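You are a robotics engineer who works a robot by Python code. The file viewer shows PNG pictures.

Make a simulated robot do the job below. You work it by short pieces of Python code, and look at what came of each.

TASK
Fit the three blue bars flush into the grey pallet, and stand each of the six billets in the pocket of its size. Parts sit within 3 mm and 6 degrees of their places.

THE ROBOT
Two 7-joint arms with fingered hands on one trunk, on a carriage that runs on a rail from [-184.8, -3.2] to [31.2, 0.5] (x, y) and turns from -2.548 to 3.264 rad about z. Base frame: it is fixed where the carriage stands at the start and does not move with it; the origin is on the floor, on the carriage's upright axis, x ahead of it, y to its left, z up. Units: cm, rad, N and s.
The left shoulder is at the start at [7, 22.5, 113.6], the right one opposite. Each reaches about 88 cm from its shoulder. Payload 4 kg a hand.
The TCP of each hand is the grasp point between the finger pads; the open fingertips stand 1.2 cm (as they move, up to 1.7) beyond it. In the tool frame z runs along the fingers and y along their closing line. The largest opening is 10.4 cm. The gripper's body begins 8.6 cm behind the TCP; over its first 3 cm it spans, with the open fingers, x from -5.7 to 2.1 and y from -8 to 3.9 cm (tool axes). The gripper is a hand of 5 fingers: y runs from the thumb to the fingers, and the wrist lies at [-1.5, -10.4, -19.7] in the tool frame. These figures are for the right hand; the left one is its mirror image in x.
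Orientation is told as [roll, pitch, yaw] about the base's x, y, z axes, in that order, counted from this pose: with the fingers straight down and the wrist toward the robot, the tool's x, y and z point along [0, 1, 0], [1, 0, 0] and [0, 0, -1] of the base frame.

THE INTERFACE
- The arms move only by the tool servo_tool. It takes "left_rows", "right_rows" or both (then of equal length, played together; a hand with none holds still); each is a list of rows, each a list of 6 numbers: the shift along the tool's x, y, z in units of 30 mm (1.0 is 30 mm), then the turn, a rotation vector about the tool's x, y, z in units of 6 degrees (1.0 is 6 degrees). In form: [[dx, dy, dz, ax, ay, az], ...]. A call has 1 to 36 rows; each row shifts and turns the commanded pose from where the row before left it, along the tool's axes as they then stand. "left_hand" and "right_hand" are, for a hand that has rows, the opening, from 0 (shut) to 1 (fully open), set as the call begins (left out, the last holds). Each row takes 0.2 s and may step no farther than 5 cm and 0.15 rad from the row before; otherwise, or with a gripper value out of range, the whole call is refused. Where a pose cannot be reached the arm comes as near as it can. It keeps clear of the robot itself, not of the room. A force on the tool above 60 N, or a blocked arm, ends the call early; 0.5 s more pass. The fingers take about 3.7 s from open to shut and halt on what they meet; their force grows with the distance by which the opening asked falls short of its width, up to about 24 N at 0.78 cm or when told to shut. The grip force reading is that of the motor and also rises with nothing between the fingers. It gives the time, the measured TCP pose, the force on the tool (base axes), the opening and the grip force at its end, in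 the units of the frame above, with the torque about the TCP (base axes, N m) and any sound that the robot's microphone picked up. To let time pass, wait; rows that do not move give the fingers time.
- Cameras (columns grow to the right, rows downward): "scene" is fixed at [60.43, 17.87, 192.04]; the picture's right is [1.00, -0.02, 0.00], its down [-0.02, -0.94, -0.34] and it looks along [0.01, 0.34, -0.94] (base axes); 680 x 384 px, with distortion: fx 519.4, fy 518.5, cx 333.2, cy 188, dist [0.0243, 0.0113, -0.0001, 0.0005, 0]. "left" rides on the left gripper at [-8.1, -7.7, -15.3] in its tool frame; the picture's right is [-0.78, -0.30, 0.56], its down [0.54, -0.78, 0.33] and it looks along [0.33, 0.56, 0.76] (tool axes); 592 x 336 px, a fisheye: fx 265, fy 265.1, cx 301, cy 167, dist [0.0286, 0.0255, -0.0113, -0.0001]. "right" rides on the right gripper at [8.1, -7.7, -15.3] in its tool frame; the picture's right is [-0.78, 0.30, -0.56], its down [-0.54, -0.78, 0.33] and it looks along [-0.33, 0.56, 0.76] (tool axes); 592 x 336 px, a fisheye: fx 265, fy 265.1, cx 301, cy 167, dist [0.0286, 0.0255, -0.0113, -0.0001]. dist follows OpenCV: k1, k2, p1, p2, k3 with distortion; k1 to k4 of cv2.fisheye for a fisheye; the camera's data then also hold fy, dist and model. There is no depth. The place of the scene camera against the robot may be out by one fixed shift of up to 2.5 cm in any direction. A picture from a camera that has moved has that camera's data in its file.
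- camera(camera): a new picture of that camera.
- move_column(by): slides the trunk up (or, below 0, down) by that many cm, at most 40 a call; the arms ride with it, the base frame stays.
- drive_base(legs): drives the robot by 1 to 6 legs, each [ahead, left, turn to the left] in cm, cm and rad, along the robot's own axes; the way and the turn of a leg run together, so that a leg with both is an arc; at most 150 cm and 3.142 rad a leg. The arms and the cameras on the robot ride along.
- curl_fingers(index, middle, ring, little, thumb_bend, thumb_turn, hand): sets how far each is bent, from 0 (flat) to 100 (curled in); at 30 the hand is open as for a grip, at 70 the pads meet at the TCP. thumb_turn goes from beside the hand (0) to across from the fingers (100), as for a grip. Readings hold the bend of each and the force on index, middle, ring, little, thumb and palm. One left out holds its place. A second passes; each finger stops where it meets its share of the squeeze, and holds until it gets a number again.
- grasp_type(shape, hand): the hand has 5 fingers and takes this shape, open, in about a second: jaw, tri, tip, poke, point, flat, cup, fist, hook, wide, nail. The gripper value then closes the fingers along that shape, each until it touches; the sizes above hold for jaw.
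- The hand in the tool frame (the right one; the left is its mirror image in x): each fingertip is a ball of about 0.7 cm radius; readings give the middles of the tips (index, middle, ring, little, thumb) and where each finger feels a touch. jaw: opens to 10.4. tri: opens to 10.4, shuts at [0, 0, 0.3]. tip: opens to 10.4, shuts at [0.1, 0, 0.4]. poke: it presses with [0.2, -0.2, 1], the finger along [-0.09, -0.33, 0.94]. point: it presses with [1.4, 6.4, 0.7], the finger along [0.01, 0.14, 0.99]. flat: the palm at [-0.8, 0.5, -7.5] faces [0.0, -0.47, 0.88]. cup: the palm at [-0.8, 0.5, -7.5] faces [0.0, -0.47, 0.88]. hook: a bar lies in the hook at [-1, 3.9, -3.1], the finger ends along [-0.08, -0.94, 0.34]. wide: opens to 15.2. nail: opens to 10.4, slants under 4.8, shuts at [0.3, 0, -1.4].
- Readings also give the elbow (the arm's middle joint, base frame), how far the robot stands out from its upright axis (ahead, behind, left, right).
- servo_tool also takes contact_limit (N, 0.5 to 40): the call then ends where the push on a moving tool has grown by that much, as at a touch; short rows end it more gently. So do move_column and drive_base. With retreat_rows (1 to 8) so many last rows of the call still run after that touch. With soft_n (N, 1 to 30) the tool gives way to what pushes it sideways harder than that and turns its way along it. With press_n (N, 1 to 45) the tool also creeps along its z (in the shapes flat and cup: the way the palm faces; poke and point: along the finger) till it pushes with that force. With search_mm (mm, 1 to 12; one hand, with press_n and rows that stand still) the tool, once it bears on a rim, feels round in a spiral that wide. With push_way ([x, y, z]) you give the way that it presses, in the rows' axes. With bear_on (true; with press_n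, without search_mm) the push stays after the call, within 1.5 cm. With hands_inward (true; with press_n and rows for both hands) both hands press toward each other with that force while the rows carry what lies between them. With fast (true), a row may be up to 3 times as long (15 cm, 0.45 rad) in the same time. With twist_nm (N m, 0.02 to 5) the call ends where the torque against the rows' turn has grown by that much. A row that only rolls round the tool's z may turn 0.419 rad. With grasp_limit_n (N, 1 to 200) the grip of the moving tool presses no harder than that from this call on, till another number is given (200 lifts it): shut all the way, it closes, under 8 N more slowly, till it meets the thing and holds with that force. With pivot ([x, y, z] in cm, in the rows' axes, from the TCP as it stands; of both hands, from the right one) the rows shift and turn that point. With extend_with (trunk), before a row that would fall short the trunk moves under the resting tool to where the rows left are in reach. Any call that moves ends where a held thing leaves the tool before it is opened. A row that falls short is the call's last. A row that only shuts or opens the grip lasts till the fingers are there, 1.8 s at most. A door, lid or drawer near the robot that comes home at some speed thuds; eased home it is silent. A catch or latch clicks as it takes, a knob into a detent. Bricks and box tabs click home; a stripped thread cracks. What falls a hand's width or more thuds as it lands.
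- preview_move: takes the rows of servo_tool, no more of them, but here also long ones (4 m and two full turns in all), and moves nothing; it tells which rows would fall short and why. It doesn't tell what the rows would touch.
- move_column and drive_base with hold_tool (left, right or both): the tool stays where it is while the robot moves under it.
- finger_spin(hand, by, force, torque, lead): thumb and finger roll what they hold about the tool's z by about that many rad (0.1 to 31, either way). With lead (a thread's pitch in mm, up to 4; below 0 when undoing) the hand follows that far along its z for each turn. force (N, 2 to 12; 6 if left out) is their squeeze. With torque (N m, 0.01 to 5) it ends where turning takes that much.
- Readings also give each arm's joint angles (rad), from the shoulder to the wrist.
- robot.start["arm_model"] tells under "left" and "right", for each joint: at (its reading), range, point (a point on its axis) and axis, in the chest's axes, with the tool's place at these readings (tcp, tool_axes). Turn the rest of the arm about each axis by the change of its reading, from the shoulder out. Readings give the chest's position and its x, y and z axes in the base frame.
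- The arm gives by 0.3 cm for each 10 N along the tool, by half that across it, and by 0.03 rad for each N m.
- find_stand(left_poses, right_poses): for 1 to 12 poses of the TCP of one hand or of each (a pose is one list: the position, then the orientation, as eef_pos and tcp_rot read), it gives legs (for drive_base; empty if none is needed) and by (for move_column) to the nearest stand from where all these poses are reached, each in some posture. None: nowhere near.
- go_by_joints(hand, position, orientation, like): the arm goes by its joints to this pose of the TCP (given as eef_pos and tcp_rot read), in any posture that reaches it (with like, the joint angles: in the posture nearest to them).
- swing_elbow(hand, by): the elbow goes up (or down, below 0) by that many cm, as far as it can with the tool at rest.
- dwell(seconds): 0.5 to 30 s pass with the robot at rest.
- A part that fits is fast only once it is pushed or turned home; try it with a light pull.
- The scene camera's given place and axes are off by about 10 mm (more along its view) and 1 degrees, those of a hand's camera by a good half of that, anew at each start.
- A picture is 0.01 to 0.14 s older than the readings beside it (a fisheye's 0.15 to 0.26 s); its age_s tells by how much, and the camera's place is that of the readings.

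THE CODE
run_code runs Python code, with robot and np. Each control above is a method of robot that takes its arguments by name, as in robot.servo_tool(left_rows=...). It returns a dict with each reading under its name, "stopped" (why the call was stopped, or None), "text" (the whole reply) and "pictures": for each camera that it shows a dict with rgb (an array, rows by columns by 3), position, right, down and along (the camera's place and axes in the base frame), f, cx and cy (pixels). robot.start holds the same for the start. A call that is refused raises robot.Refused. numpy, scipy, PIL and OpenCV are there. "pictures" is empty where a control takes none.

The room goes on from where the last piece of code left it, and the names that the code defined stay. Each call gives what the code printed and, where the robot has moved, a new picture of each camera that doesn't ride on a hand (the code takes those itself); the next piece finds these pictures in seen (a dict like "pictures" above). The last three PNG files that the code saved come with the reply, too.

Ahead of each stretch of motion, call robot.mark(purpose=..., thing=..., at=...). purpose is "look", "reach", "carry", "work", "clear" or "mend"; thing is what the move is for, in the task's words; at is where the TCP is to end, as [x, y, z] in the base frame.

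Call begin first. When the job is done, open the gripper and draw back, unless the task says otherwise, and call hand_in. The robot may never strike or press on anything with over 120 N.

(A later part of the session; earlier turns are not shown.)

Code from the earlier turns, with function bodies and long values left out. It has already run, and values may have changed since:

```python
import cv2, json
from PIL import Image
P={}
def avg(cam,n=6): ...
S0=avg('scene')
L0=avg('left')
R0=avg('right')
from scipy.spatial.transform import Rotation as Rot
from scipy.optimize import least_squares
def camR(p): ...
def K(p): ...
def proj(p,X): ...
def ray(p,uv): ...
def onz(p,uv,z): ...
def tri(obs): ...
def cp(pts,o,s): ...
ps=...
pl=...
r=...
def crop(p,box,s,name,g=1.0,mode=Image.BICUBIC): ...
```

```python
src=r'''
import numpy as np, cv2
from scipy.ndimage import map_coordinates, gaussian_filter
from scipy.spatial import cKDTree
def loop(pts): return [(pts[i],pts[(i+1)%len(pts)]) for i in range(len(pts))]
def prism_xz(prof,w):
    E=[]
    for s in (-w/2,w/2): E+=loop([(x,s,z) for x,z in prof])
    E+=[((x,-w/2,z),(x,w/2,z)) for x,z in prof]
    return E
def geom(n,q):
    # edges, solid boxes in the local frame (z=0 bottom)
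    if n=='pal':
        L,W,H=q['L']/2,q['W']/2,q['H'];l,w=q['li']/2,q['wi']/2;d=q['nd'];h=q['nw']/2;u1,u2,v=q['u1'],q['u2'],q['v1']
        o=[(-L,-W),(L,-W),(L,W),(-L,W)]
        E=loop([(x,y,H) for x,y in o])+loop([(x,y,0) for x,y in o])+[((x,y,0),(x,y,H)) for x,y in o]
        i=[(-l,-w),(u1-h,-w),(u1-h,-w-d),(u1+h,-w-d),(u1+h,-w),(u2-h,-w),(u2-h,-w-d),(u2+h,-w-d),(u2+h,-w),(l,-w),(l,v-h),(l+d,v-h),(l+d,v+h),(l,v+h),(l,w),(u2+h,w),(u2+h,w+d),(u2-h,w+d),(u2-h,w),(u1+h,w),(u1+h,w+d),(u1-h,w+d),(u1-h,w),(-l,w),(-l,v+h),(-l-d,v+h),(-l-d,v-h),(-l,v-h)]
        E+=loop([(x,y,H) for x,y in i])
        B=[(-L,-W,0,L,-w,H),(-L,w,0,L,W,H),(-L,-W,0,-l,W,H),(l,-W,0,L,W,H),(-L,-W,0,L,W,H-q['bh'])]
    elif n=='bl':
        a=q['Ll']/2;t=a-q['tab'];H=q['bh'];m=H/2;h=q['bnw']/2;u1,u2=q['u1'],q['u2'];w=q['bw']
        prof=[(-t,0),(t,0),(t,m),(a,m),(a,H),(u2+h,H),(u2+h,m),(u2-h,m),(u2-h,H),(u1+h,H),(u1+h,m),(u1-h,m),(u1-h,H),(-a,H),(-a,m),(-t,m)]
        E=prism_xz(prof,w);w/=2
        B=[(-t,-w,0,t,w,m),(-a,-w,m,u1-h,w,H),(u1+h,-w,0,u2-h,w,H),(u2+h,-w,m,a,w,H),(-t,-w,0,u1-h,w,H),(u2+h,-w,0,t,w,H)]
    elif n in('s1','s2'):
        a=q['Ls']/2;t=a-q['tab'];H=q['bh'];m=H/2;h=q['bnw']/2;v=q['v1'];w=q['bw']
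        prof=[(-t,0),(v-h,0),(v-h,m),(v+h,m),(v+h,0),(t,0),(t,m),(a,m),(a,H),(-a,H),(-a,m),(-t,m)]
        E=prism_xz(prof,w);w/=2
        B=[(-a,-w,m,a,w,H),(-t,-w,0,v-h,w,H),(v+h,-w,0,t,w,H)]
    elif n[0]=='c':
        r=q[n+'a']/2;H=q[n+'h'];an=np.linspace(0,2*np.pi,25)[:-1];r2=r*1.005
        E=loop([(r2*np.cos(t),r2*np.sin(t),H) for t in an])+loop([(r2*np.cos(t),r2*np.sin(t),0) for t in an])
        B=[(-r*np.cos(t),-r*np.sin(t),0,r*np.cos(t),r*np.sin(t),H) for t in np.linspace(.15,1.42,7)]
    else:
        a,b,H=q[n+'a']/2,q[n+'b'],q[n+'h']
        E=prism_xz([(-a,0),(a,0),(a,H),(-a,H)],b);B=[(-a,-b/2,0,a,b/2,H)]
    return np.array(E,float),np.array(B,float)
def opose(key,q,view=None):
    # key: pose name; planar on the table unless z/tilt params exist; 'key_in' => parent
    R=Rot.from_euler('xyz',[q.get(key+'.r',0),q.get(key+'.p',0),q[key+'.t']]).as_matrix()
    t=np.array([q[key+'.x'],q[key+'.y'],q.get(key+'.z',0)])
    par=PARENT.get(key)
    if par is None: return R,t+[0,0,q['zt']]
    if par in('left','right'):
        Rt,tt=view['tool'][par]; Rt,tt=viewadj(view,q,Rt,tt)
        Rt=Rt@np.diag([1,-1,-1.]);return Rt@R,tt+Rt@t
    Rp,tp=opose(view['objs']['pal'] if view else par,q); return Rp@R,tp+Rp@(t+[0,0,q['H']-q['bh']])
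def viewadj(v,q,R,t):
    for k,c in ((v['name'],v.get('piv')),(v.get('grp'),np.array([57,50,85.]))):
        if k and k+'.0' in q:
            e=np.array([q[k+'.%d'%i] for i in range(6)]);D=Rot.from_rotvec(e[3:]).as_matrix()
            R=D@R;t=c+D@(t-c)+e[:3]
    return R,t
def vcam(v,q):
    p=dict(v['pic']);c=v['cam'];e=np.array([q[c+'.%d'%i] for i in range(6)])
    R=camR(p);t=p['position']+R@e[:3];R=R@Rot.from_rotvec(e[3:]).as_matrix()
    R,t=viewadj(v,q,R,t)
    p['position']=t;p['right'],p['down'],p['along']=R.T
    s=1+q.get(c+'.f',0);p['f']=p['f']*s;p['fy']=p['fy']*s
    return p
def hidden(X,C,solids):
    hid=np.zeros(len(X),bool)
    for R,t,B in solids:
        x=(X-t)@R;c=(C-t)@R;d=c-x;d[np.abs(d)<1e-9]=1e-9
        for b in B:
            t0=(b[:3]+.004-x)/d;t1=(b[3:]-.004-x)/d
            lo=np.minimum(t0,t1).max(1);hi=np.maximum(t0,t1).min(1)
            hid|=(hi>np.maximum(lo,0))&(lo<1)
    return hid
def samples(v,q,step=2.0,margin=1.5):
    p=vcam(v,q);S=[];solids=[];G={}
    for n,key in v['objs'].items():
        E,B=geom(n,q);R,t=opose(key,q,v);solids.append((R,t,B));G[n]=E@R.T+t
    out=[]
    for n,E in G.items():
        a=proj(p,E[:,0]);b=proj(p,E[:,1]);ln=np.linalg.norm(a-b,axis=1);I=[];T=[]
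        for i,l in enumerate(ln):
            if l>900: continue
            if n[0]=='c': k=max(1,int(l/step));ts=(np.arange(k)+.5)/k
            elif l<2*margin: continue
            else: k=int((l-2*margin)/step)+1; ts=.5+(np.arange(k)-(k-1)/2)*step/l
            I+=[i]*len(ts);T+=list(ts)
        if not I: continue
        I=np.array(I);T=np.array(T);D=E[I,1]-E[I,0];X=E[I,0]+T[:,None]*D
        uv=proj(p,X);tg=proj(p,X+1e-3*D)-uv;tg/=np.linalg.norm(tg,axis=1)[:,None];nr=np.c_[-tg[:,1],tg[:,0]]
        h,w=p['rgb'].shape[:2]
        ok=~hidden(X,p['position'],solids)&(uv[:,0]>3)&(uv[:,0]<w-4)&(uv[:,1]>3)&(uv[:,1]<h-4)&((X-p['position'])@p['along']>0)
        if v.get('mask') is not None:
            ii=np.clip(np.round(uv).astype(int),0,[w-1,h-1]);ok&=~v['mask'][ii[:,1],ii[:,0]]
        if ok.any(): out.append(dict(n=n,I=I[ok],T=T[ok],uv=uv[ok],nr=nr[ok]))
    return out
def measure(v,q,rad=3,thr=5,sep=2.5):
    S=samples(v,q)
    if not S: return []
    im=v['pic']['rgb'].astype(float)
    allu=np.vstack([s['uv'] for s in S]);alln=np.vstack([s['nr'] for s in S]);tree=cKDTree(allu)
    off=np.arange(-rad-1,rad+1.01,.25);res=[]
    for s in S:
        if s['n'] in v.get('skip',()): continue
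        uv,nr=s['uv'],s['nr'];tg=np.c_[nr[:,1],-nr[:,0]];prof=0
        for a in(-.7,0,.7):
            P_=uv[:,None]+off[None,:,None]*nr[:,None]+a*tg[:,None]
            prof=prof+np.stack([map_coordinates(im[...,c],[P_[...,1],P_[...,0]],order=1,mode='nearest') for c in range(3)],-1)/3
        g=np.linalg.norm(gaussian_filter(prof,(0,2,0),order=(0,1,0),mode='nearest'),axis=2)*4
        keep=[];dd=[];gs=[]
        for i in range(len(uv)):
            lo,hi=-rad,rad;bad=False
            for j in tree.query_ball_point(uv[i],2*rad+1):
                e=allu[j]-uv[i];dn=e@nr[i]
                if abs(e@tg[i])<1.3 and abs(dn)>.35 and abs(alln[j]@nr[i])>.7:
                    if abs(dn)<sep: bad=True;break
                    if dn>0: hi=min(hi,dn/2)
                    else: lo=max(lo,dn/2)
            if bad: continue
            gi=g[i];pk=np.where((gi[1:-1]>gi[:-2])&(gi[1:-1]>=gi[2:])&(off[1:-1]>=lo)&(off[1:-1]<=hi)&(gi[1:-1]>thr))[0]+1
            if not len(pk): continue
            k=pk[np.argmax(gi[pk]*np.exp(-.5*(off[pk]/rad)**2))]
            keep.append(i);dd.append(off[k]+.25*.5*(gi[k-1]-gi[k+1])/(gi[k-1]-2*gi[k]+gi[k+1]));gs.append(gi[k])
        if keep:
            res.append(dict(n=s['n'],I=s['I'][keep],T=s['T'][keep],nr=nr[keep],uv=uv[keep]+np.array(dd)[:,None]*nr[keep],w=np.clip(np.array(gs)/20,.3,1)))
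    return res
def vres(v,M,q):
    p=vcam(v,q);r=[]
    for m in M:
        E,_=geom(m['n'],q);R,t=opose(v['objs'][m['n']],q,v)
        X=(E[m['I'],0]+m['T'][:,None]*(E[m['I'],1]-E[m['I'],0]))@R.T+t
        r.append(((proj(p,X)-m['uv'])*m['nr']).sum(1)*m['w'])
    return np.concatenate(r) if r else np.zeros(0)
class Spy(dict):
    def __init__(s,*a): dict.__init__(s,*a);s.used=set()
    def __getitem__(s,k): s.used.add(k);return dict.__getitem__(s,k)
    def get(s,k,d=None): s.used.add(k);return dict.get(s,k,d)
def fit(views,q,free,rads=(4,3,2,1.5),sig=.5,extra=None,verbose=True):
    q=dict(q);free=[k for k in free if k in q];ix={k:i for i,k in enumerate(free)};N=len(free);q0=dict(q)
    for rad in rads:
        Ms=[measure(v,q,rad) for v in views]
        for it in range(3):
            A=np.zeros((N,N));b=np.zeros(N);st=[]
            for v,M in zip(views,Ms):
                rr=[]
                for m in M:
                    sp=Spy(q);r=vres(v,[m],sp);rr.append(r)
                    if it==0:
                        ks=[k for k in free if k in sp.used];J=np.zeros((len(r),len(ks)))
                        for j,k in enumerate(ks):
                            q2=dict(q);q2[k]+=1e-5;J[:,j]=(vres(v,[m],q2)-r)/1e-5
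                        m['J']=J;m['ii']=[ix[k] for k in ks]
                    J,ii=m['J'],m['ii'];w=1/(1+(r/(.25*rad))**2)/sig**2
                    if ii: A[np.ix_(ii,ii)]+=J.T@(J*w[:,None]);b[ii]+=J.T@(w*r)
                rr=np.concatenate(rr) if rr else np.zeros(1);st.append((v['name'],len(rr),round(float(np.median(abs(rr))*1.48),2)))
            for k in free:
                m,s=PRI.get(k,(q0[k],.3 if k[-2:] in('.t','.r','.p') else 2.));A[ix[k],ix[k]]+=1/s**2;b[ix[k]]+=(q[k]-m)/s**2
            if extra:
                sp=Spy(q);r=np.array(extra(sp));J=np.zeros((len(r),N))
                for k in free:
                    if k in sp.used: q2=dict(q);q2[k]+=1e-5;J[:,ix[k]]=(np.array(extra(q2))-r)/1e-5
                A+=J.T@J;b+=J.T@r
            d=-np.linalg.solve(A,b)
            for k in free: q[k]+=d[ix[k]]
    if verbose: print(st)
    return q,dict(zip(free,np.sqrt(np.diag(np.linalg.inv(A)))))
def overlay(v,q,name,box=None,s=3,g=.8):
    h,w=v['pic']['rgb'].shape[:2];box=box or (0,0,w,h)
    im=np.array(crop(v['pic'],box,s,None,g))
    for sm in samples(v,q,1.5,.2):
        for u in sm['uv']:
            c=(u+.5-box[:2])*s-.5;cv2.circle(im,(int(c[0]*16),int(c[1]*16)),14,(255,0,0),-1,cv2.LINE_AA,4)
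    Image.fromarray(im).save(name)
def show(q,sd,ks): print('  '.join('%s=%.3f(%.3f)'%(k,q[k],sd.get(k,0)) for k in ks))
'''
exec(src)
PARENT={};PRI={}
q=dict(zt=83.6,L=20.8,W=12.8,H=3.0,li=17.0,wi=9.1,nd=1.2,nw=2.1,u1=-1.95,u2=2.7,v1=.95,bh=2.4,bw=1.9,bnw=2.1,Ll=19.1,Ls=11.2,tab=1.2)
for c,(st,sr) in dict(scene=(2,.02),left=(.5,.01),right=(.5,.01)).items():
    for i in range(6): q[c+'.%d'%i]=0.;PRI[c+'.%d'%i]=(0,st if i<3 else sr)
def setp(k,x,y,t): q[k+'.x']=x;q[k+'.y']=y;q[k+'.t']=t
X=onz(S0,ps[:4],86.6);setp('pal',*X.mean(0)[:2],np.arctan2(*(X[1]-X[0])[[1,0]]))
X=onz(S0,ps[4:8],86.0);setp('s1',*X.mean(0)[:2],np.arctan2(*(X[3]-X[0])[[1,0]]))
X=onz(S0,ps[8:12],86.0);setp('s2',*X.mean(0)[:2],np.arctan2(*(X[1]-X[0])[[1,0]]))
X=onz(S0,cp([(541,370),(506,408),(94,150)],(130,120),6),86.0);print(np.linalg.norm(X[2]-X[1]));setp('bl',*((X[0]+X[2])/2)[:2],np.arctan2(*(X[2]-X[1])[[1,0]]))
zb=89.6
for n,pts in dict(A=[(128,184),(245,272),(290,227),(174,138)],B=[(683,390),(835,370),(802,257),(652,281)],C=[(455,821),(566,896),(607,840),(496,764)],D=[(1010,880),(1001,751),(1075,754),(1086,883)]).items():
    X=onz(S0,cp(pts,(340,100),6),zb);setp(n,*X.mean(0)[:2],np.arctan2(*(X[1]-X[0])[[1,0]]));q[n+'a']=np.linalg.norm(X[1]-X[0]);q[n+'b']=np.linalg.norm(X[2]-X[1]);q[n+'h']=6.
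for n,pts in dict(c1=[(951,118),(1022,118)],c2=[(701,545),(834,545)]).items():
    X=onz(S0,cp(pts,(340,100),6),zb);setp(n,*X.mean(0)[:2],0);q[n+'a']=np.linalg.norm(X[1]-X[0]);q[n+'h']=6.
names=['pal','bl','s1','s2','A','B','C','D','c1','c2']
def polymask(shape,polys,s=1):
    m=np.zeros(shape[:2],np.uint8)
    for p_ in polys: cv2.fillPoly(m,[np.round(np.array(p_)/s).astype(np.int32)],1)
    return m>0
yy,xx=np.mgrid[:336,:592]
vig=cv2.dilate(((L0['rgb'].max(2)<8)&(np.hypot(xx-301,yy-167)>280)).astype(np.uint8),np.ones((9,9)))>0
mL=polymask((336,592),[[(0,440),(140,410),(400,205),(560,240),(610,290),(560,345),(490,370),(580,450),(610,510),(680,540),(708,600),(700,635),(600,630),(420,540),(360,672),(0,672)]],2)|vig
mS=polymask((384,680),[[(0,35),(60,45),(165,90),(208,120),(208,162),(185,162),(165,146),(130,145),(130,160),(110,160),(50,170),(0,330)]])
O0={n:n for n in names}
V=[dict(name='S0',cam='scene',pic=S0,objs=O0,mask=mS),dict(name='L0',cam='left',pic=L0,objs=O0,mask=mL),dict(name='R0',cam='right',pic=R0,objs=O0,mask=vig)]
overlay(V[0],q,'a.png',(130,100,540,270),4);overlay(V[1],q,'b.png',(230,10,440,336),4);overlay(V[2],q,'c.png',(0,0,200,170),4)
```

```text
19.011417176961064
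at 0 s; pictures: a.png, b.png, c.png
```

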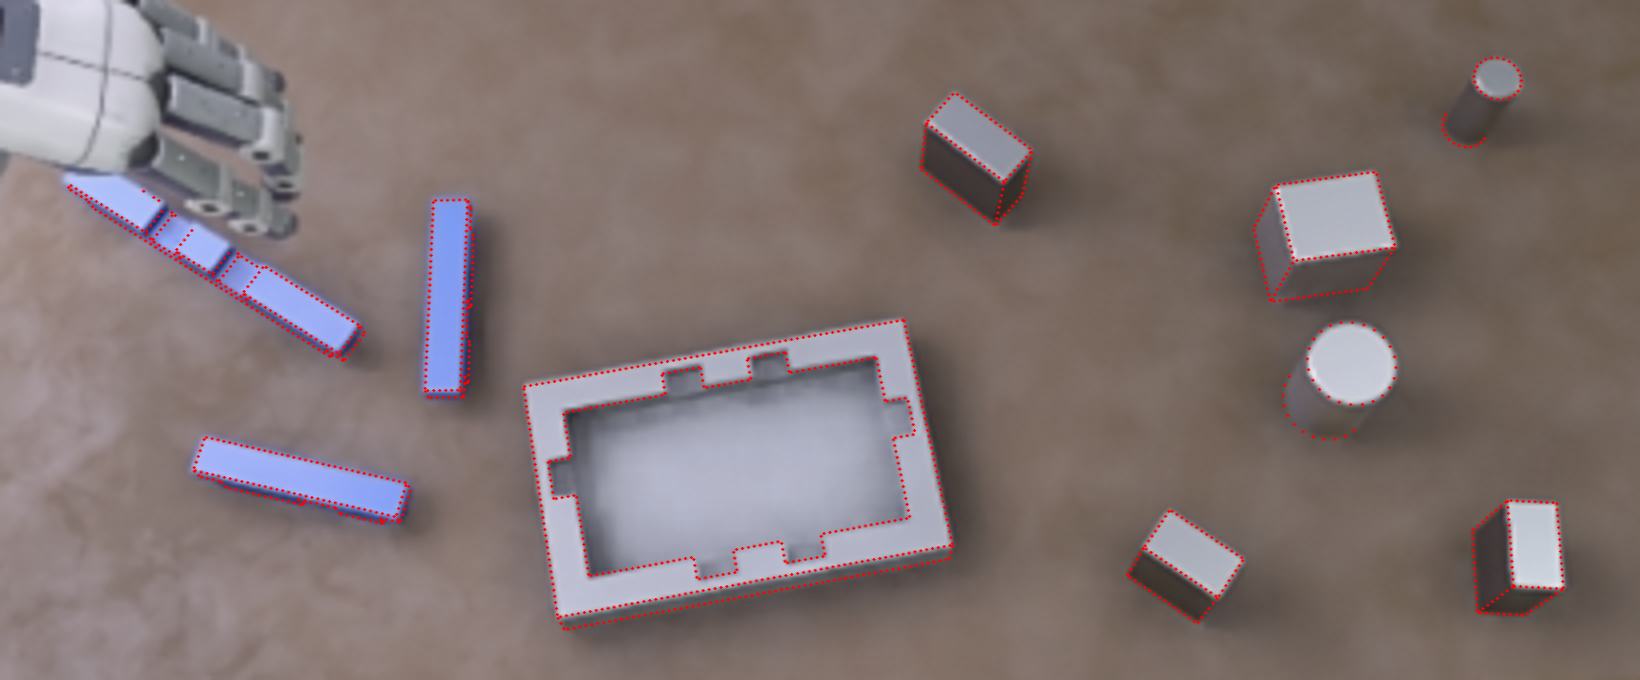

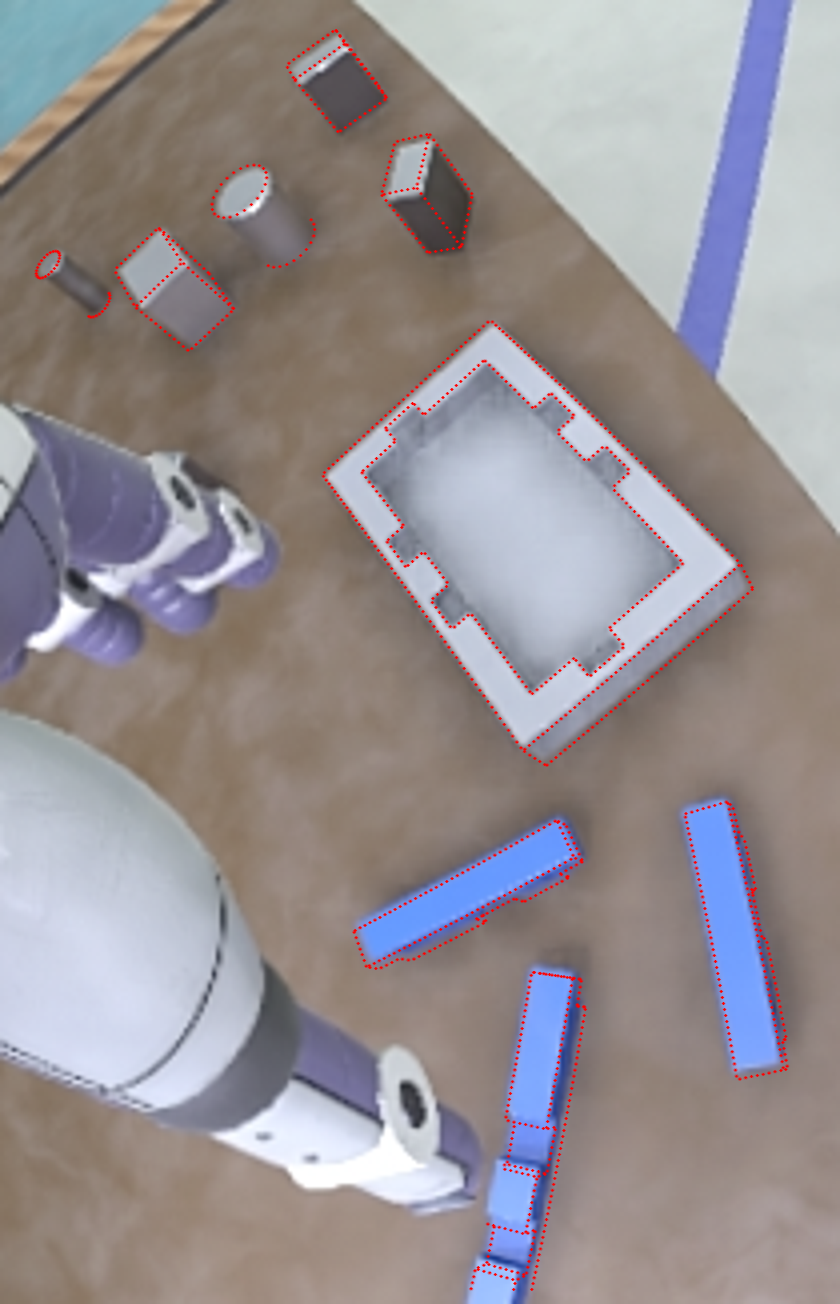

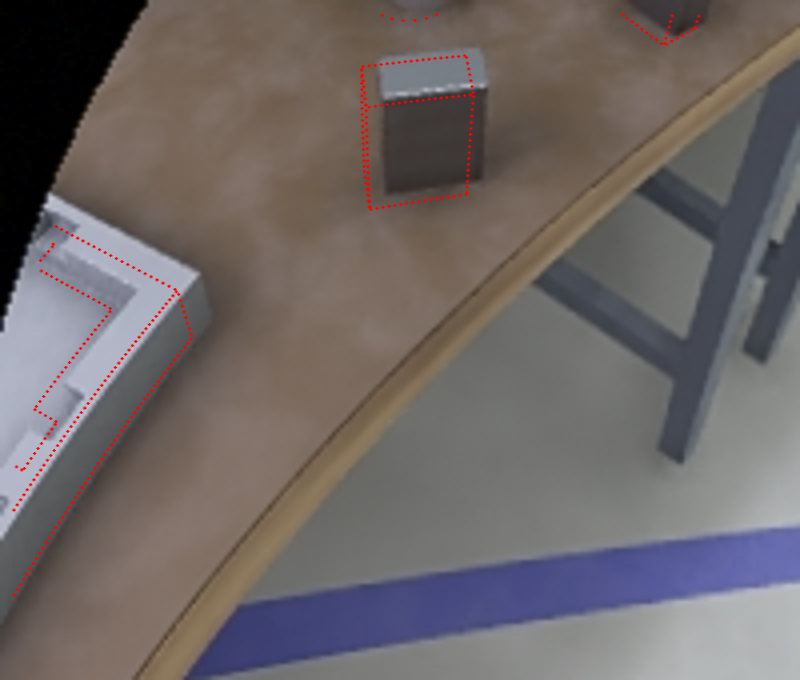

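```python
import time
camk=[c+'.%d'%i for c in('scene','left','right') for i in range(6)]
# rough align right camera by a few points
Rp,tp=opose('pal',q);Rc,tc=opose('C',q)
X=np.array([tp+Rp@[q['L']/2,-q['W']/2,3],tp+Rp@[q['li']/2,-q['wi']/2,3],tc+Rc@[-q['Ca']/2,-q['Cb']/2,0],tc+Rc@[q['Ca']/2,-q['Cb']/2,6]])
U=cp([(200,275),(136,290),(386,194),(487,86)],(0,0),4)
def f(e):
    q2=dict(q);q2.update({'right.%d'%i:e[i] for i in range(6)});return np.r_[(proj(vcam(V[2],q2),X)-U).ravel(),e[:3]/.5,e[3:]/.01]
e=least_squares(f,np.zeros(6)).x;q.update({'right.%d'%i:e[i] for i in range(6)});print(e)
posek=[n+s for n in names for s in('.x','.y','.t') if not(n[0]=='c' and s=='.t')]
dimk=['L','W','H','li','wi','nd','nw','u1','u2','v1','bh','bw','bnw','Ll','Ls','tab']
bilk=[n+s for n in 'ABCD' for s in 'abh']+['c1a','c1h','c2a','c2h']
for k in dimk+bilk: PRI[k]=(q[k],.4)
t=time.time()
q,sd=fit(V,q,camk+posek+['zt'],(4,3))
q,sd=fit(V,q,camk+posek+['zt']+dimk+bilk,(3,2,1.5));print(time.time()-t)
for ks in(camk,posek,['zt']+dimk,bilk): show(q,sd,ks)
overlay(V[0],q,'a.png',(130,100,540,270),4);overlay(V[1],q,'b.png',(230,10,440,336),4);overlay(V[2],q,'c.png',(0,0,200,170),4)
```

```text
[ 0.104  0.517 -0.582 -0.004 -0.006 -0.006]
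[('S0', 716, 0.32), ('L0', 702, 0.4), ('R0', 214, 0.21)]
[('S0', 711, 0.12), ('L0', 693, 0.14), ('R0', 216, 0.1)]
0.9673879146575928
scene.0=0.889(0.471)  scene.1=0.249(0.505)  scene.2=1.454(0.587)  scene.3=-0.001(0.004)  scene.4=-0.004(0.004)  scene.5=0.002(0.006)  left.0=-0.654(0.349)  left.1=-0.100(0.353)  left.2=0.120(0.349)  left.3=-0.004(0.004)  left.4=0.016(0.003)  left.5=-0.005(0.005)  right.0=0.246(0.358)  right.1=0.725(0.347)  right.2=0.153(0.355)  right.3=-0.003(0.004)  right.4=-0.008(0.005)  right.5=-0.010(0.006)
pal.x=57.447(0.329)  pal.y=49.505(0.334)  pal.t=0.158(0.006)  bl.x=28.578(0.373)  bl.y=62.855(0.386)  bl.t=2.552(0.006)  s1.x=41.760(0.342)  s1.y=59.985(0.362)  s1.t=-1.587(0.007)  s2.x=34.327(0.337)  s2.y=49.698(0.340)  s2.t=-0.259(0.007)  A.x=71.000(0.394)  A.y=66.856(0.409)  A.t=-0.740(0.015)  B.x=89.686(0.458)  B.y=61.582(0.438)  B.t=0.149(0.012)  C.x=80.561(0.395)  C.y=43.336(0.372)  C.t=-0.641(0.012)  D.x=97.712(0.484)  D.y=43.355(0.433)  D.t=1.497(0.015)  c1.x=99.427(0.523)  c1.y=69.514(0.498)  c2.x=89.657(0.446)  c2.y=53.257(0.417)
zt=82.702(0.479)  L=20.638(0.146)  W=12.937(0.092)  H=2.889(0.035)  li=16.975(0.122)  wi=9.349(0.069)  nd=1.204(0.019)  nw=2.092(0.034)  u1=-1.827(0.030)  u2=2.835(0.033)  v1=0.997(0.028)  bh=1.865(0.058)  bw=2.027(0.022)  bnw=2.067(0.067)  Ll=19.163(0.171)  Ls=11.468(0.094)  tab=1.200(0.400)
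Aa=5.487(0.077)  Ab=2.541(0.053)  Ah=5.709(0.128)  Ba=5.519(0.061)  Bb=4.454(0.052)  Bh=5.760(0.076)  Ca=4.445(0.046)  Cb=2.497(0.035)  Ch=5.832(0.059)  Da=4.431(0.053)  Db=2.503(0.044)  Dh=5.816(0.079)  c1a=2.487(0.048)  c1h=5.758(0.078)  c2a=4.489(0.050)  c2h=5.797(0.076)
at 0 s; pictures: a.png, b.png, c.png
```

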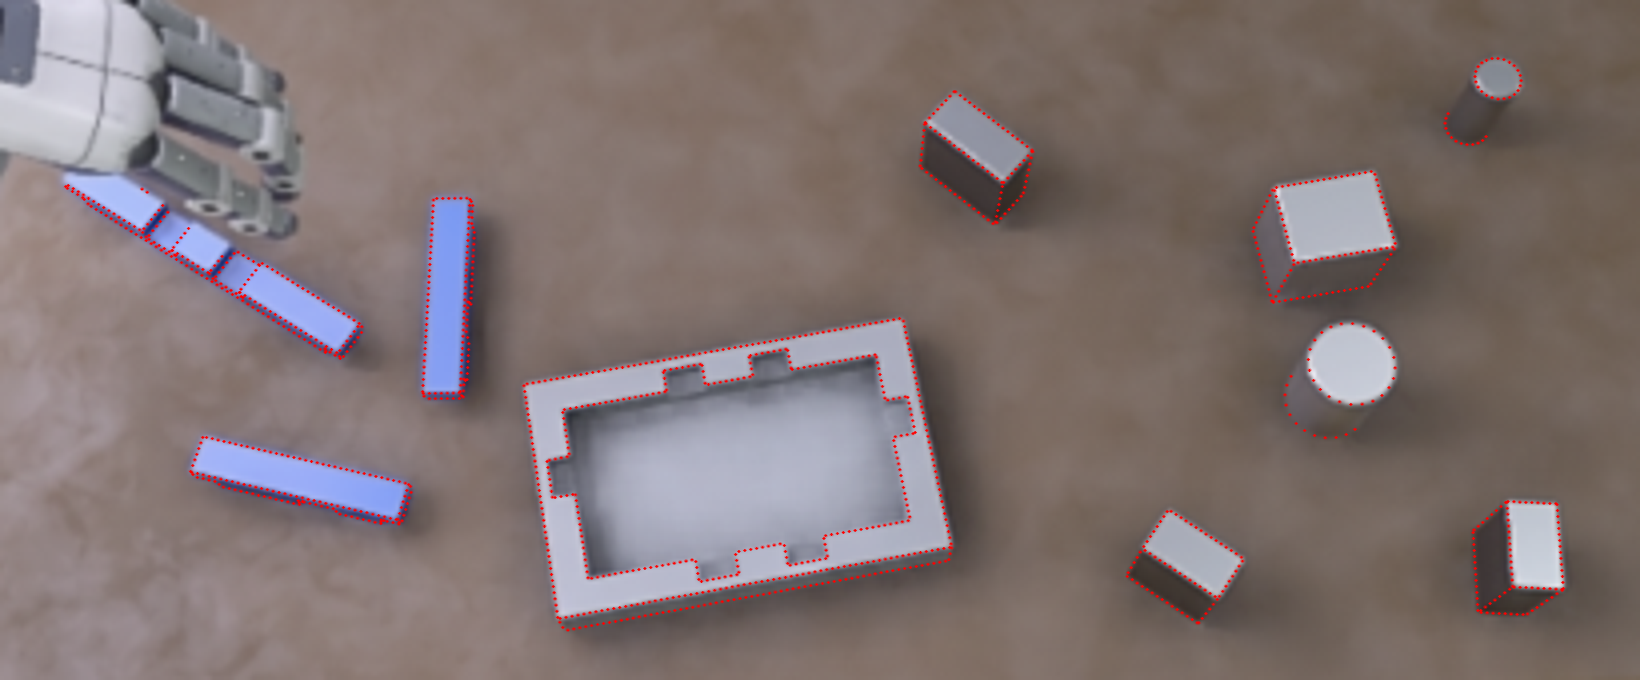

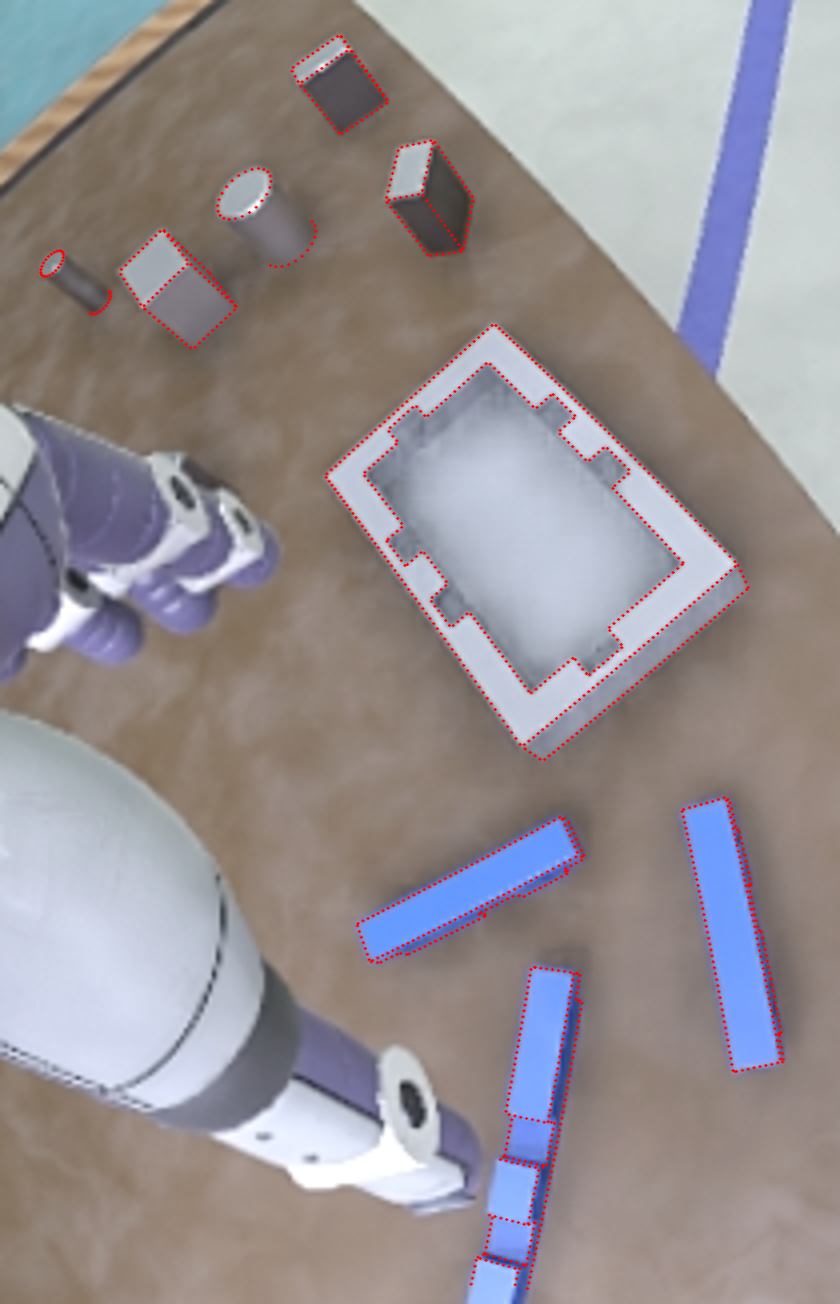

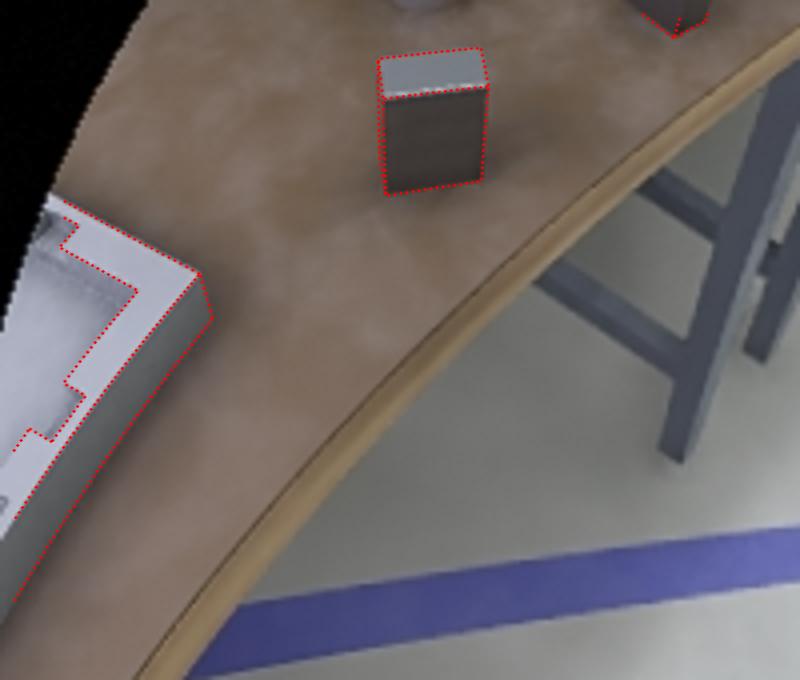

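```python
AM=robot.start['arm_model']['left'];AT=np.array(AM['at']);RG=np.array(AM['range']);PT=np.array(AM['point']);AX=np.array(AM['axis']);AX/=np.linalg.norm(AX,axis=1)[:,None]
R00=np.array([[0,1,0],[1,0,0],[0,0,-1.]]).T
def rod(a,t):
    Kk=np.array([[0,-a[2],a[1]],[a[2],0,-a[0]],[-a[1],a[0],0]]);return np.eye(3)+np.sin(t)*Kk+(1-np.cos(t))*Kk@Kk
def fk(j,allp=False):
    R=np.eye(3);t=np.zeros(3);pts=[]
    for i in range(7):
        pts.append(R@PT[i]+t);Ri=rod(AX[i],j[i]-AT[i]);t=t+R@(PT[i]-Ri@PT[i]);R=R@Ri
    o=(R@np.array(AM['tool_axes']).T,R@np.array(AM['tcp'])+t)
    return o+(np.array(pts),) if allp else o
def Rtool(rpy): return Rot.from_euler('xyz',rpy).as_matrix()@R00
def Rz(a): return rod([0,0,1],a)
def ik(pos,yaw,stand,j0):
    x,h,z=stand;Rc=Rz(h);p=Rc.T@(np.array(pos)-[x,x*.017,z]);Rg=Rc.T@Rtool([0,0,yaw]);mid=RG.mean(1);hw=(RG[:,1]-RG[:,0])/2
    def f(j):
        R,t=fk(j);return np.r_[(t-p),30*Rot.from_matrix(R@Rg.T).as_rotvec(),.15*(j-j0),.15*((j-mid)/hw)**3]
    s=least_squares(f,np.clip(j0,RG[:,0]+.03,RG[:,1]-.03),bounds=(RG[:,0]+.02,RG[:,1]-.02),max_nfev=30);return s.x,np.linalg.norm(s.fun[:6])
def chain(stand,seq,j=AT,p=None,y=None):
    x,h,z=stand;Rc=Rz(h)
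    if p is None: R,t=fk(j);p=Rc@t+[x,0,z];y=np.degrees(h)
    for nm,p2,y2 in seq:
        n=int(max(abs(y2-y)/15,np.linalg.norm(np.array(p2)-p)/8))+1;em=0
        for s in np.arange(1,n+1)/n:
            j,e=ik(p+s*(np.array(p2)-p),np.radians(y+s*(y2-y)),stand,j);em=max(em,e)
        p=np.array(p2,float);y=y2;print('%-6s%5d err %.2f'%(nm,y2,em),j.round(2),'elbow',(Rc@fk(j,True)[2][3]+[x,0,z]).round(0))
seq=[('bl',(28.6,62.9,84.5),56),('pal',(57.3,50.5,85.5),-81),('s2',(34.3,49.7,84.5),-105),('pal',(56,48,85.5),9),('s1',(41.8,61,84.5),179),('pal',(60,48,85.5),9),('c1',(99.4,69.5,88),45)]
for st in[(30,-.4,125),(30,-.4,113.7),(15,0,125),(30,0,130)]:
    print(st);chain(st,seq)
print(robot.find_stand(left_poses=[list(p)+[0,0,np.radians(y)] for _,p,y in seq])['text'])
```

```text
(30, -0.4, 125)
bl       56 err 0.00 [-0.62 -0.14  2.1   1.63  1.01 -1.3  -0.67] elbow [25. 23. 98.]
pal     -81 err 0.00 [-0.9   0.46  1.21  1.62  1.59 -1.81 -1.89] elbow [ 31.  42. 106.]
s2     -105 err 0.09 [-1.13  0.08  1.29  1.71  1.39 -1.99 -2.64] elbow [ 19.  34. 110.]
pal       9 err 0.00 [-0.59 -0.14  1.51  2.14  1.04 -1.39 -0.7 ] elbow [27. 23. 97.]
s1      179 err 0.00 [ 0.46  0.48  2.12  1.71 -1.25 -1.53  1.1 ] elbow [63. 29. 98.]
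pal       9 err 0.00 [-0.31 -0.08  1.61  2.13  0.84 -1.59 -0.77] elbow [35. 21. 93.]
c1       45 err 0.10 [ 0.82  1.05  0.69  0.17 -0.02 -0.75  0.02] elbow [ 69.  41. 115.]
(30, -0.4, 113.7)
bl       56 err 0.00 [-0.79 -0.12  2.16  1.78  1.12 -1.49 -0.47] elbow [21. 26. 91.]
pal     -81 err 0.00 [-1.02  0.52  1.44  1.77  1.79 -1.95 -1.68] elbow [30. 45. 99.]
s2     -105 err 8.58 [-1.13 -0.03  1.46  1.94  1.45 -1.99 -2.54] elbow [17. 31. 99.]
pal       9 err 5.84 [-0.73  0.01  1.67  2.3   1.22 -1.57 -0.42] elbow [25. 29. 89.]
s1      179 err 0.00 [ 0.66  0.67  1.98  1.87 -1.47 -1.55  0.86] elbow [68. 33. 93.]
pal       9 err 0.00 [ 1.72  0.79  1.84  2.29 -1.05 -1.76 -2.58] elbow [ 76.  33. 117.]
c1       45 err 0.00 [ 1.43  0.87  1.7   0.6  -1.3  -0.87 -0.4 ] elbow [ 74.  35. 111.]
(15, 0, 125)
bl       56 err 0.00 [-0.55  0.12  1.24  2.02  0.58 -1.24 -0.  ] elbow [ 5. 29. 96.]
pal     -81 err 0.00 [ 0.15  1.01 -0.01  1.26  1.64 -1.6  -1.66] elbow [ 27.  51. 107.]
s2     -105 err 0.00 [-0.84  0.92  0.67  1.76  1.67 -1.71 -2.07] elbow [  8.  50. 111.]
pal       9 err 0.00 [-0.27  0.5   0.52  1.98  0.64 -1.26 -0.07] elbow [16. 40. 96.]
s1      179 err 0.00 [ 0.86  0.08  1.45  1.46 -1.49 -1.68  1.59] elbow [ 48.  27. 103.]
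pal       9 err 0.00 [-0.08  0.42  0.5   1.88  0.55 -1.34 -0.16] elbow [21. 37. 94.]
c1       45 err 13.95 [ 1.21  0.51  0.04  0.12 -0.13 -0.58  0.43] elbow [ 50.  39. 117.]
(30, 0, 130)
bl       56 err 0.00 [-0.54 -0.05  1.57  1.81  0.87 -1.17 -0.54] elbow [ 19.  23. 101.]
pal     -81 err 0.00 [-0.51  0.85  0.51  1.56  1.59 -1.58 -1.78] elbow [ 28.  49. 110.]
s2     -105 err 0.00 [-1.05  0.56  0.82  1.78  1.46 -1.75 -2.4 ] elbow [ 13.  42. 115.]
pal       9 err 0.00 [-0.5   0.07  0.88  2.11  0.77 -1.24 -0.56] elbow [ 22.  26. 100.]
s1      179 err 0.00 [ 0.47  0.07  1.51  1.68 -1.12 -1.69  1.42] elbow [ 52.  27. 100.]
pal       9 err 0.00 [-0.63  0.35  0.66  2.07  0.75 -1.04 -0.22] elbow [ 20.  35. 104.]
c1       45 err 4.24 [ 1.09  0.59  0.13  0.12 -0.02 -0.6   0.26] elbow [ 63.  42. 119.]
legs: None
by: None
at 0 s; pictures: scene
```

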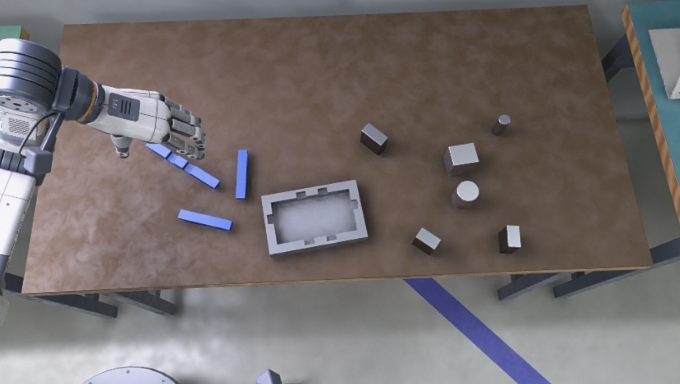

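```python
ST=dict(robot.start)
def upd(r,full=False):
    ST.update({k:v for k,v in r.items() if k!='pictures'})
    print('t',r.get('time_s'),'stop:',r.get('stopped'),'pos',ST['left_eef_pos'],'rot',ST['left_tcp_rot'],'F',ST['left_contact_force'],'T',ST['left_ft_torque'],'open',ST['left_opening'],'grip',ST['left_grasp_force'],'\n  ff',ST['left_finger forces'],'tips',ST['left_fingertips'],'\n  elbow',ST['left_elbow'],'j',ST['left_joint angles'],'chest',ST['chest position'],{k:v for k,v in r.items() if k not in robot.start})
    if full: print(r['text'])
    return r
def tool(): return Rtool(ST['left_tcp_rot']),np.array(ST['left_eef_pos'],float)
robot.mark(purpose='reach',thing='long blue bar',at=[28.4,63,84.3])
upd(robot.move_column(by=16,hold_tool='left'))
upd(robot.drive_base(legs=[[18,0,0]],hold_tool='left'))
upd(robot.grasp_type(shape='tri',hand='left'),True)
def snap(name,objs,mask=None,add=True,**kw):
    p=avg('left',4);R,t=tool()
    v=dict(name=name,cam='left',pic=p,objs=dict(objs),mask=mask,tool={'left':(R,t)},piv=t,st=dict(ST),**kw)
    print('cam in tool',(p['position']-t)@R,Rot.from_matrix(R.T@camR(p)).as_rotvec())
    if add: V.append(v)
    return v
v=snap('L1',O0,mL)
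overlay(v,q,'a.png',None,2)
```

```text
t 2.8 stop: None pos [34.45, 52.05, 114.64] rot [0.002, 0.0, -0.002] F [0.2, 1.3, 0.1] T [0.01, 0.0, 0.01] open 10.37 grip 0.0 
  ff [0.0, 0.0, 0.0, 0.0, 0.0, 0.0] tips [[-0.63, 5.85, 0.26], [1.08, 5.83, 0.41], [2.81, 6.03, -0.02], [4.27, 5.73, -1.91], [0.0, -5.88, 0.27]] 
  elbow [4.0, 50.04, 109.41] j [-0.201, 0.887, 1.021, 2.121, 1.22, -1.833, -0.058] chest [-0.0, 0.01, 129.6] {}
t 7.2 stop: None pos [34.09, 51.97, 114.62] rot [0.002, 0.0, -0.002] F [0.4, -0.5, -0.7] T [-0.01, 0.02, 0.01] open 10.37 grip 0.0 
  ff [0.0, 0.1, 0.0, 0.0, 0.0, 0.0] tips [[-0.63, 5.85, 0.26], [1.08, 5.83, 0.41], [2.81, 6.03, -0.02], [4.27, 5.73, -1.91], [0.0, -5.88, 0.27]] 
  elbow [10.1, 43.91, 107.26] j [-0.564, 0.606, 1.691, 2.285, 1.555, -2.011, -0.274] chest [17.63, 0.3, 129.64] {}
t 8.1 stop: None pos [34.32, 52.13, 114.65] rot [0.002, 0.0, -0.002] F [-0.2, 0.4, 0.8] T [0.0, 0.0, 0.0] open 10.2 grip 0.2 
  ff [0.0, 0.0, 0.0, 0.0, 0.1, 0.0] tips [[-0.96, 5.75, 0.29], [0.87, 5.95, 0.41], [2.48, -0.76, -4.98], [3.77, -0.77, -5.57], [-0.02, -6.02, 0.26]] 
  elbow [10.1, 43.91, 107.26] j [-0.564, 0.606, 1.691, 2.285, 1.553, -2.011, -0.272] chest [17.66, 0.43, 129.55] {}
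time_s: 8.1
left_eef_pos: [34.32, 52.13, 114.65]
left_tcp_rot: [0.002, 0.0, -0.002]
left_contact_force: [-0.2, 0.4, 0.8]
left_ft_torque: [0.0, 0.0, 0.0]
left_opening: 10.2
left_grasp_force: 0.2
left_shape: tri
left_bend: [31.0, 30.0, 92.0, 92.0, 30.0, 97.0]
left_finger forces: [0.0, 0.0, 0.0, 0.0, 0.1, 0.0]
left_fingertips: [[-0.96, 5.75, 0.29], [0.87, 5.95, 0.41], [2.48, -0.76, -4.98], [3.77, -0.77, -5.57], [-0.02, -6.02, 0.26]]
left_joint angles: [-0.564, 0.606, 1.691, 2.285, 1.553, -2.011, -0.272]
left_elbow: [10.1, 43.91, 107.26]
right_eef_pos: [79.58, 9.26, 123.44]
right_tcp_rot: [0.001, 0.001, 0.001]
right_contact_force: [-0.6, 0.0, -0.1]
right_ft_torque: [0.0, 0.01, -0.01]
right_opening: 10.38
right_grasp_force: 0.0
right_shape: jaw
right_bend: [30.0, 30.0, 30.0, 30.0, 30.0, 97.0]
right_finger forces: [0.1, 0.0, 0.1, 0.1, 0.0, 0.0]
right_fingertips: [[0.57, 5.86, 0.3], [-1.19, 5.89, 0.38], [-2.84, 5.84, 0.02], [-4.31, 5.66, -1.87], [0.01, -5.92, 0.15]]
right_joint angles: [1.841, 0.047, -1.534, 1.286, -1.937, 1.484, -1.894]
right_elbow: [57.63, -21.55, 138.5]
trunk travel left (down, up): [-79.1, 14.9]
robot x, y, heading: [17.58, -0.11, 0.002]
stands out: [69.4, 224.7, 58.0, 28.6]
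chest position: [17.66, 0.43, 129.55]
chest axes: [[1.0, 0.0, 0.0], [0.0, 1.0, -0.0001], [0.0, 0.0001, 1.0]]
cam in tool [ -8.074  -7.454 -15.316] [-0.672 -0.672 -2.509]
at 8 s; pictures: scene, a.png
```

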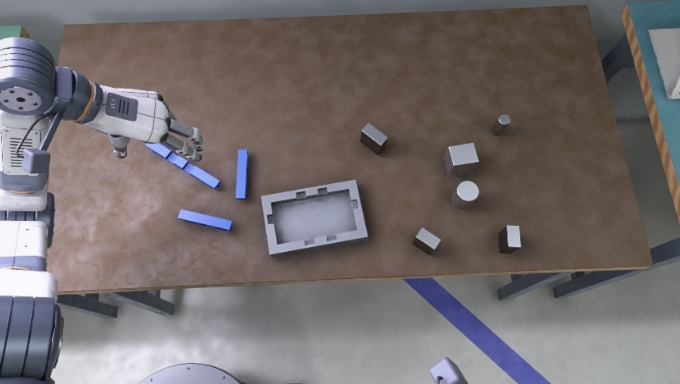

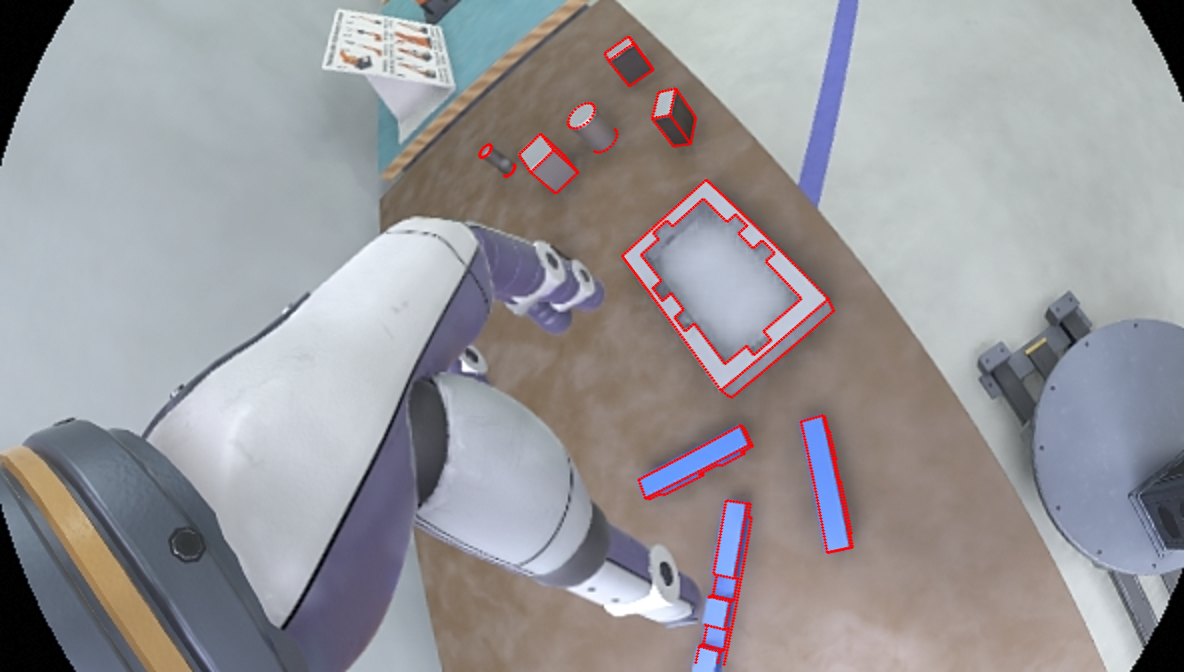

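```python
def bez(Pts,n=400):
    Pts=np.array(Pts,float);s=np.linspace(0,1,n)[:,None,None];Q=np.repeat(Pts[None],n,0)
    while Q.shape[1]>1: Q=(1-s)*Q[:,:-1]+s*Q[:,1:]
    return Q[:,0]
def to_rows(R0,p0,poses):
    rows=[]
    for R,p in poses:
        rows.append([float(x) for x in np.r_[R0.T@(p-p0)/3,Rot.from_matrix(R0.T@R).as_rotvec()/np.radians(6)]]);R0,p0=R,p
    return rows
def path(p1,dyaw=0,via=(),R1=None,start=None,vmax=3.5,wmax=.135,nmin=3,turn=(0,1),ramp=3):
    # bezier through control points; yaw (and the small rest of the turn) spread over the way
    R0,p0=start or tool();C=bez([p0,*via,p1]);d=np.r_[0,np.cumsum(np.linalg.norm(np.diff(C,axis=0),axis=1))]+np.linspace(0,1e-6,len(C))
    a=np.clip((d/d[-1]-turn[0])/(turn[1]-turn[0]),0,1)
    rest=np.zeros(3) if R1 is None else Rot.from_matrix((Rz(dyaw)@R0).T@R1).as_rotvec()
    ang=np.linalg.norm(rest+R0.T@[0,0,dyaw])
    c=np.r_[0,np.cumsum(np.maximum(np.diff(d)/vmax,np.diff(a)*ang/wmax))]
    n=nmin
    while True:
        k=np.arange(n);w=np.minimum(1,np.minimum(k+1,n-k)/ramp)
        if w.sum()>=c[-1]: break
        n+=1
    cs=np.cumsum(w)/w.sum()*c[-1];poses=[]
    for x in cs:
        ai=np.interp(x,c,a);poses.append((Rz(dyaw*ai)@R0@Rot.from_rotvec(rest*ai).as_matrix(),np.array([np.interp(x,c,C[:,i]) for i in range(3)])))
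    return to_rows(R0,p0,poses)
def yaw_now(): return ST['left_tcp_rot'][2]
def wrap(a): return (a+np.pi)%(2*np.pi)-np.pi
Rb,tb=opose('bl',q);g=tb+Rb@[.5,0,0];psi=q['bl.t']-np.pi/2
pre=np.r_[g[:2],q['zt']+8]
rows=path(pre,psi-yaw_now(),via=[pre+[0,0,10]],R1=Rtool([0,0,psi]));print(len(rows),pre,psi)
print(robot.preview_move(left_rows=rows)['text'])
def prev(seq):
    R,p=tool();y=yaw_now();poses=[]
    for p2,y2 in seq:
        y2=np.radians(y2);p2=np.array(p2,float);n=int(abs(y2-y)/1.2)+1
        for s in np.arange(1,n+1)/n: poses.append((Rtool([0,0,y+s*(y2-y)]),p+s*(p2-p)))
        p,y=p2,y2
    r=robot.preview_move(left_rows=to_rows(*tool(),poses));print(len(poses),r['text'])
prev([(pre,56),((28.2,63,84.3),56),((28.2,63,92),56),((57.8,50.5,92),-81),((57.8,50.5,85),-81),((57.8,50.5,92),-81),((33,50,92),-105),((33,50,84),-105),((33,50,92),-105),((56,48,92),9),((41.8,61,84.5),-1),((41.8,61,92),-1),((60,48,92),189),((60,48,85),189)])
```

```text
10 [28.163 63.133 90.702] 0.9807190640128676
every row is in reach
left fingertips at the last pose, as now bent (base frame): [[32.1, 67.4, 90.4], [30.6, 68.4, 90.3], [25.6, 63.8, 95.7], [24.6, 64.4, 96.3], [24.8, 58.0, 90.5]]
18 every row is in reach
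left fingertips at the last pose, as now bent (base frame): [[54.1, 47.9, 84.7], [54.3, 46.1, 84.6], [61.1, 45.6, 90.0], [61.3, 44.4, 90.6], [65.9, 48.8, 84.8]]
at 8 s; pictures: scene
```

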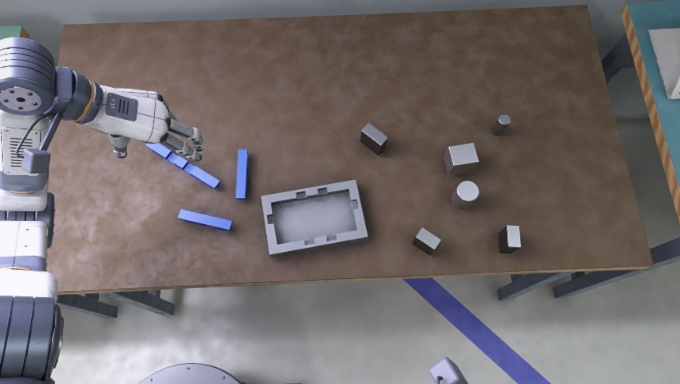

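```python
robot.mark(purpose='reach',thing='long blue bar',at=[28.2,63.1,84.3])
upd(robot.servo_tool(left_rows=rows,left_hand=.4))
v=snap('L2',O0,None)
overlay(v,q,'a.png',None,3)
```

```text
t 10.6 stop: None pos [28.17, 63.0, 90.81] rot [-0.005, 0.003, 0.984] F [-0.5, 0.1, -0.5] T [0.01, 0.02, 0.03] open 4.18 grip 0.1 
  ff [0.0, 0.0, 0.0, 0.0, 0.0, 0.0] tips [[-0.9, 2.83, 0.4], [0.86, 2.76, 0.38], [2.46, -0.76, -5.51], [3.66, -0.85, -6.17], [0.12, -2.9, 0.32]] 
  elbow [8.08, 27.94, 100.22] j [-0.531, 0.087, 1.36, 2.049, 0.651, -1.307, -0.099] chest [17.66, 0.41, 129.51] {"left joints allow a turn about the tool's z of": [3.491, -4.363]}
cam in tool [ -8.171  -7.416 -15.157] [-0.676 -0.671 -2.505]
at 11 s; pictures: scene, a.png
```

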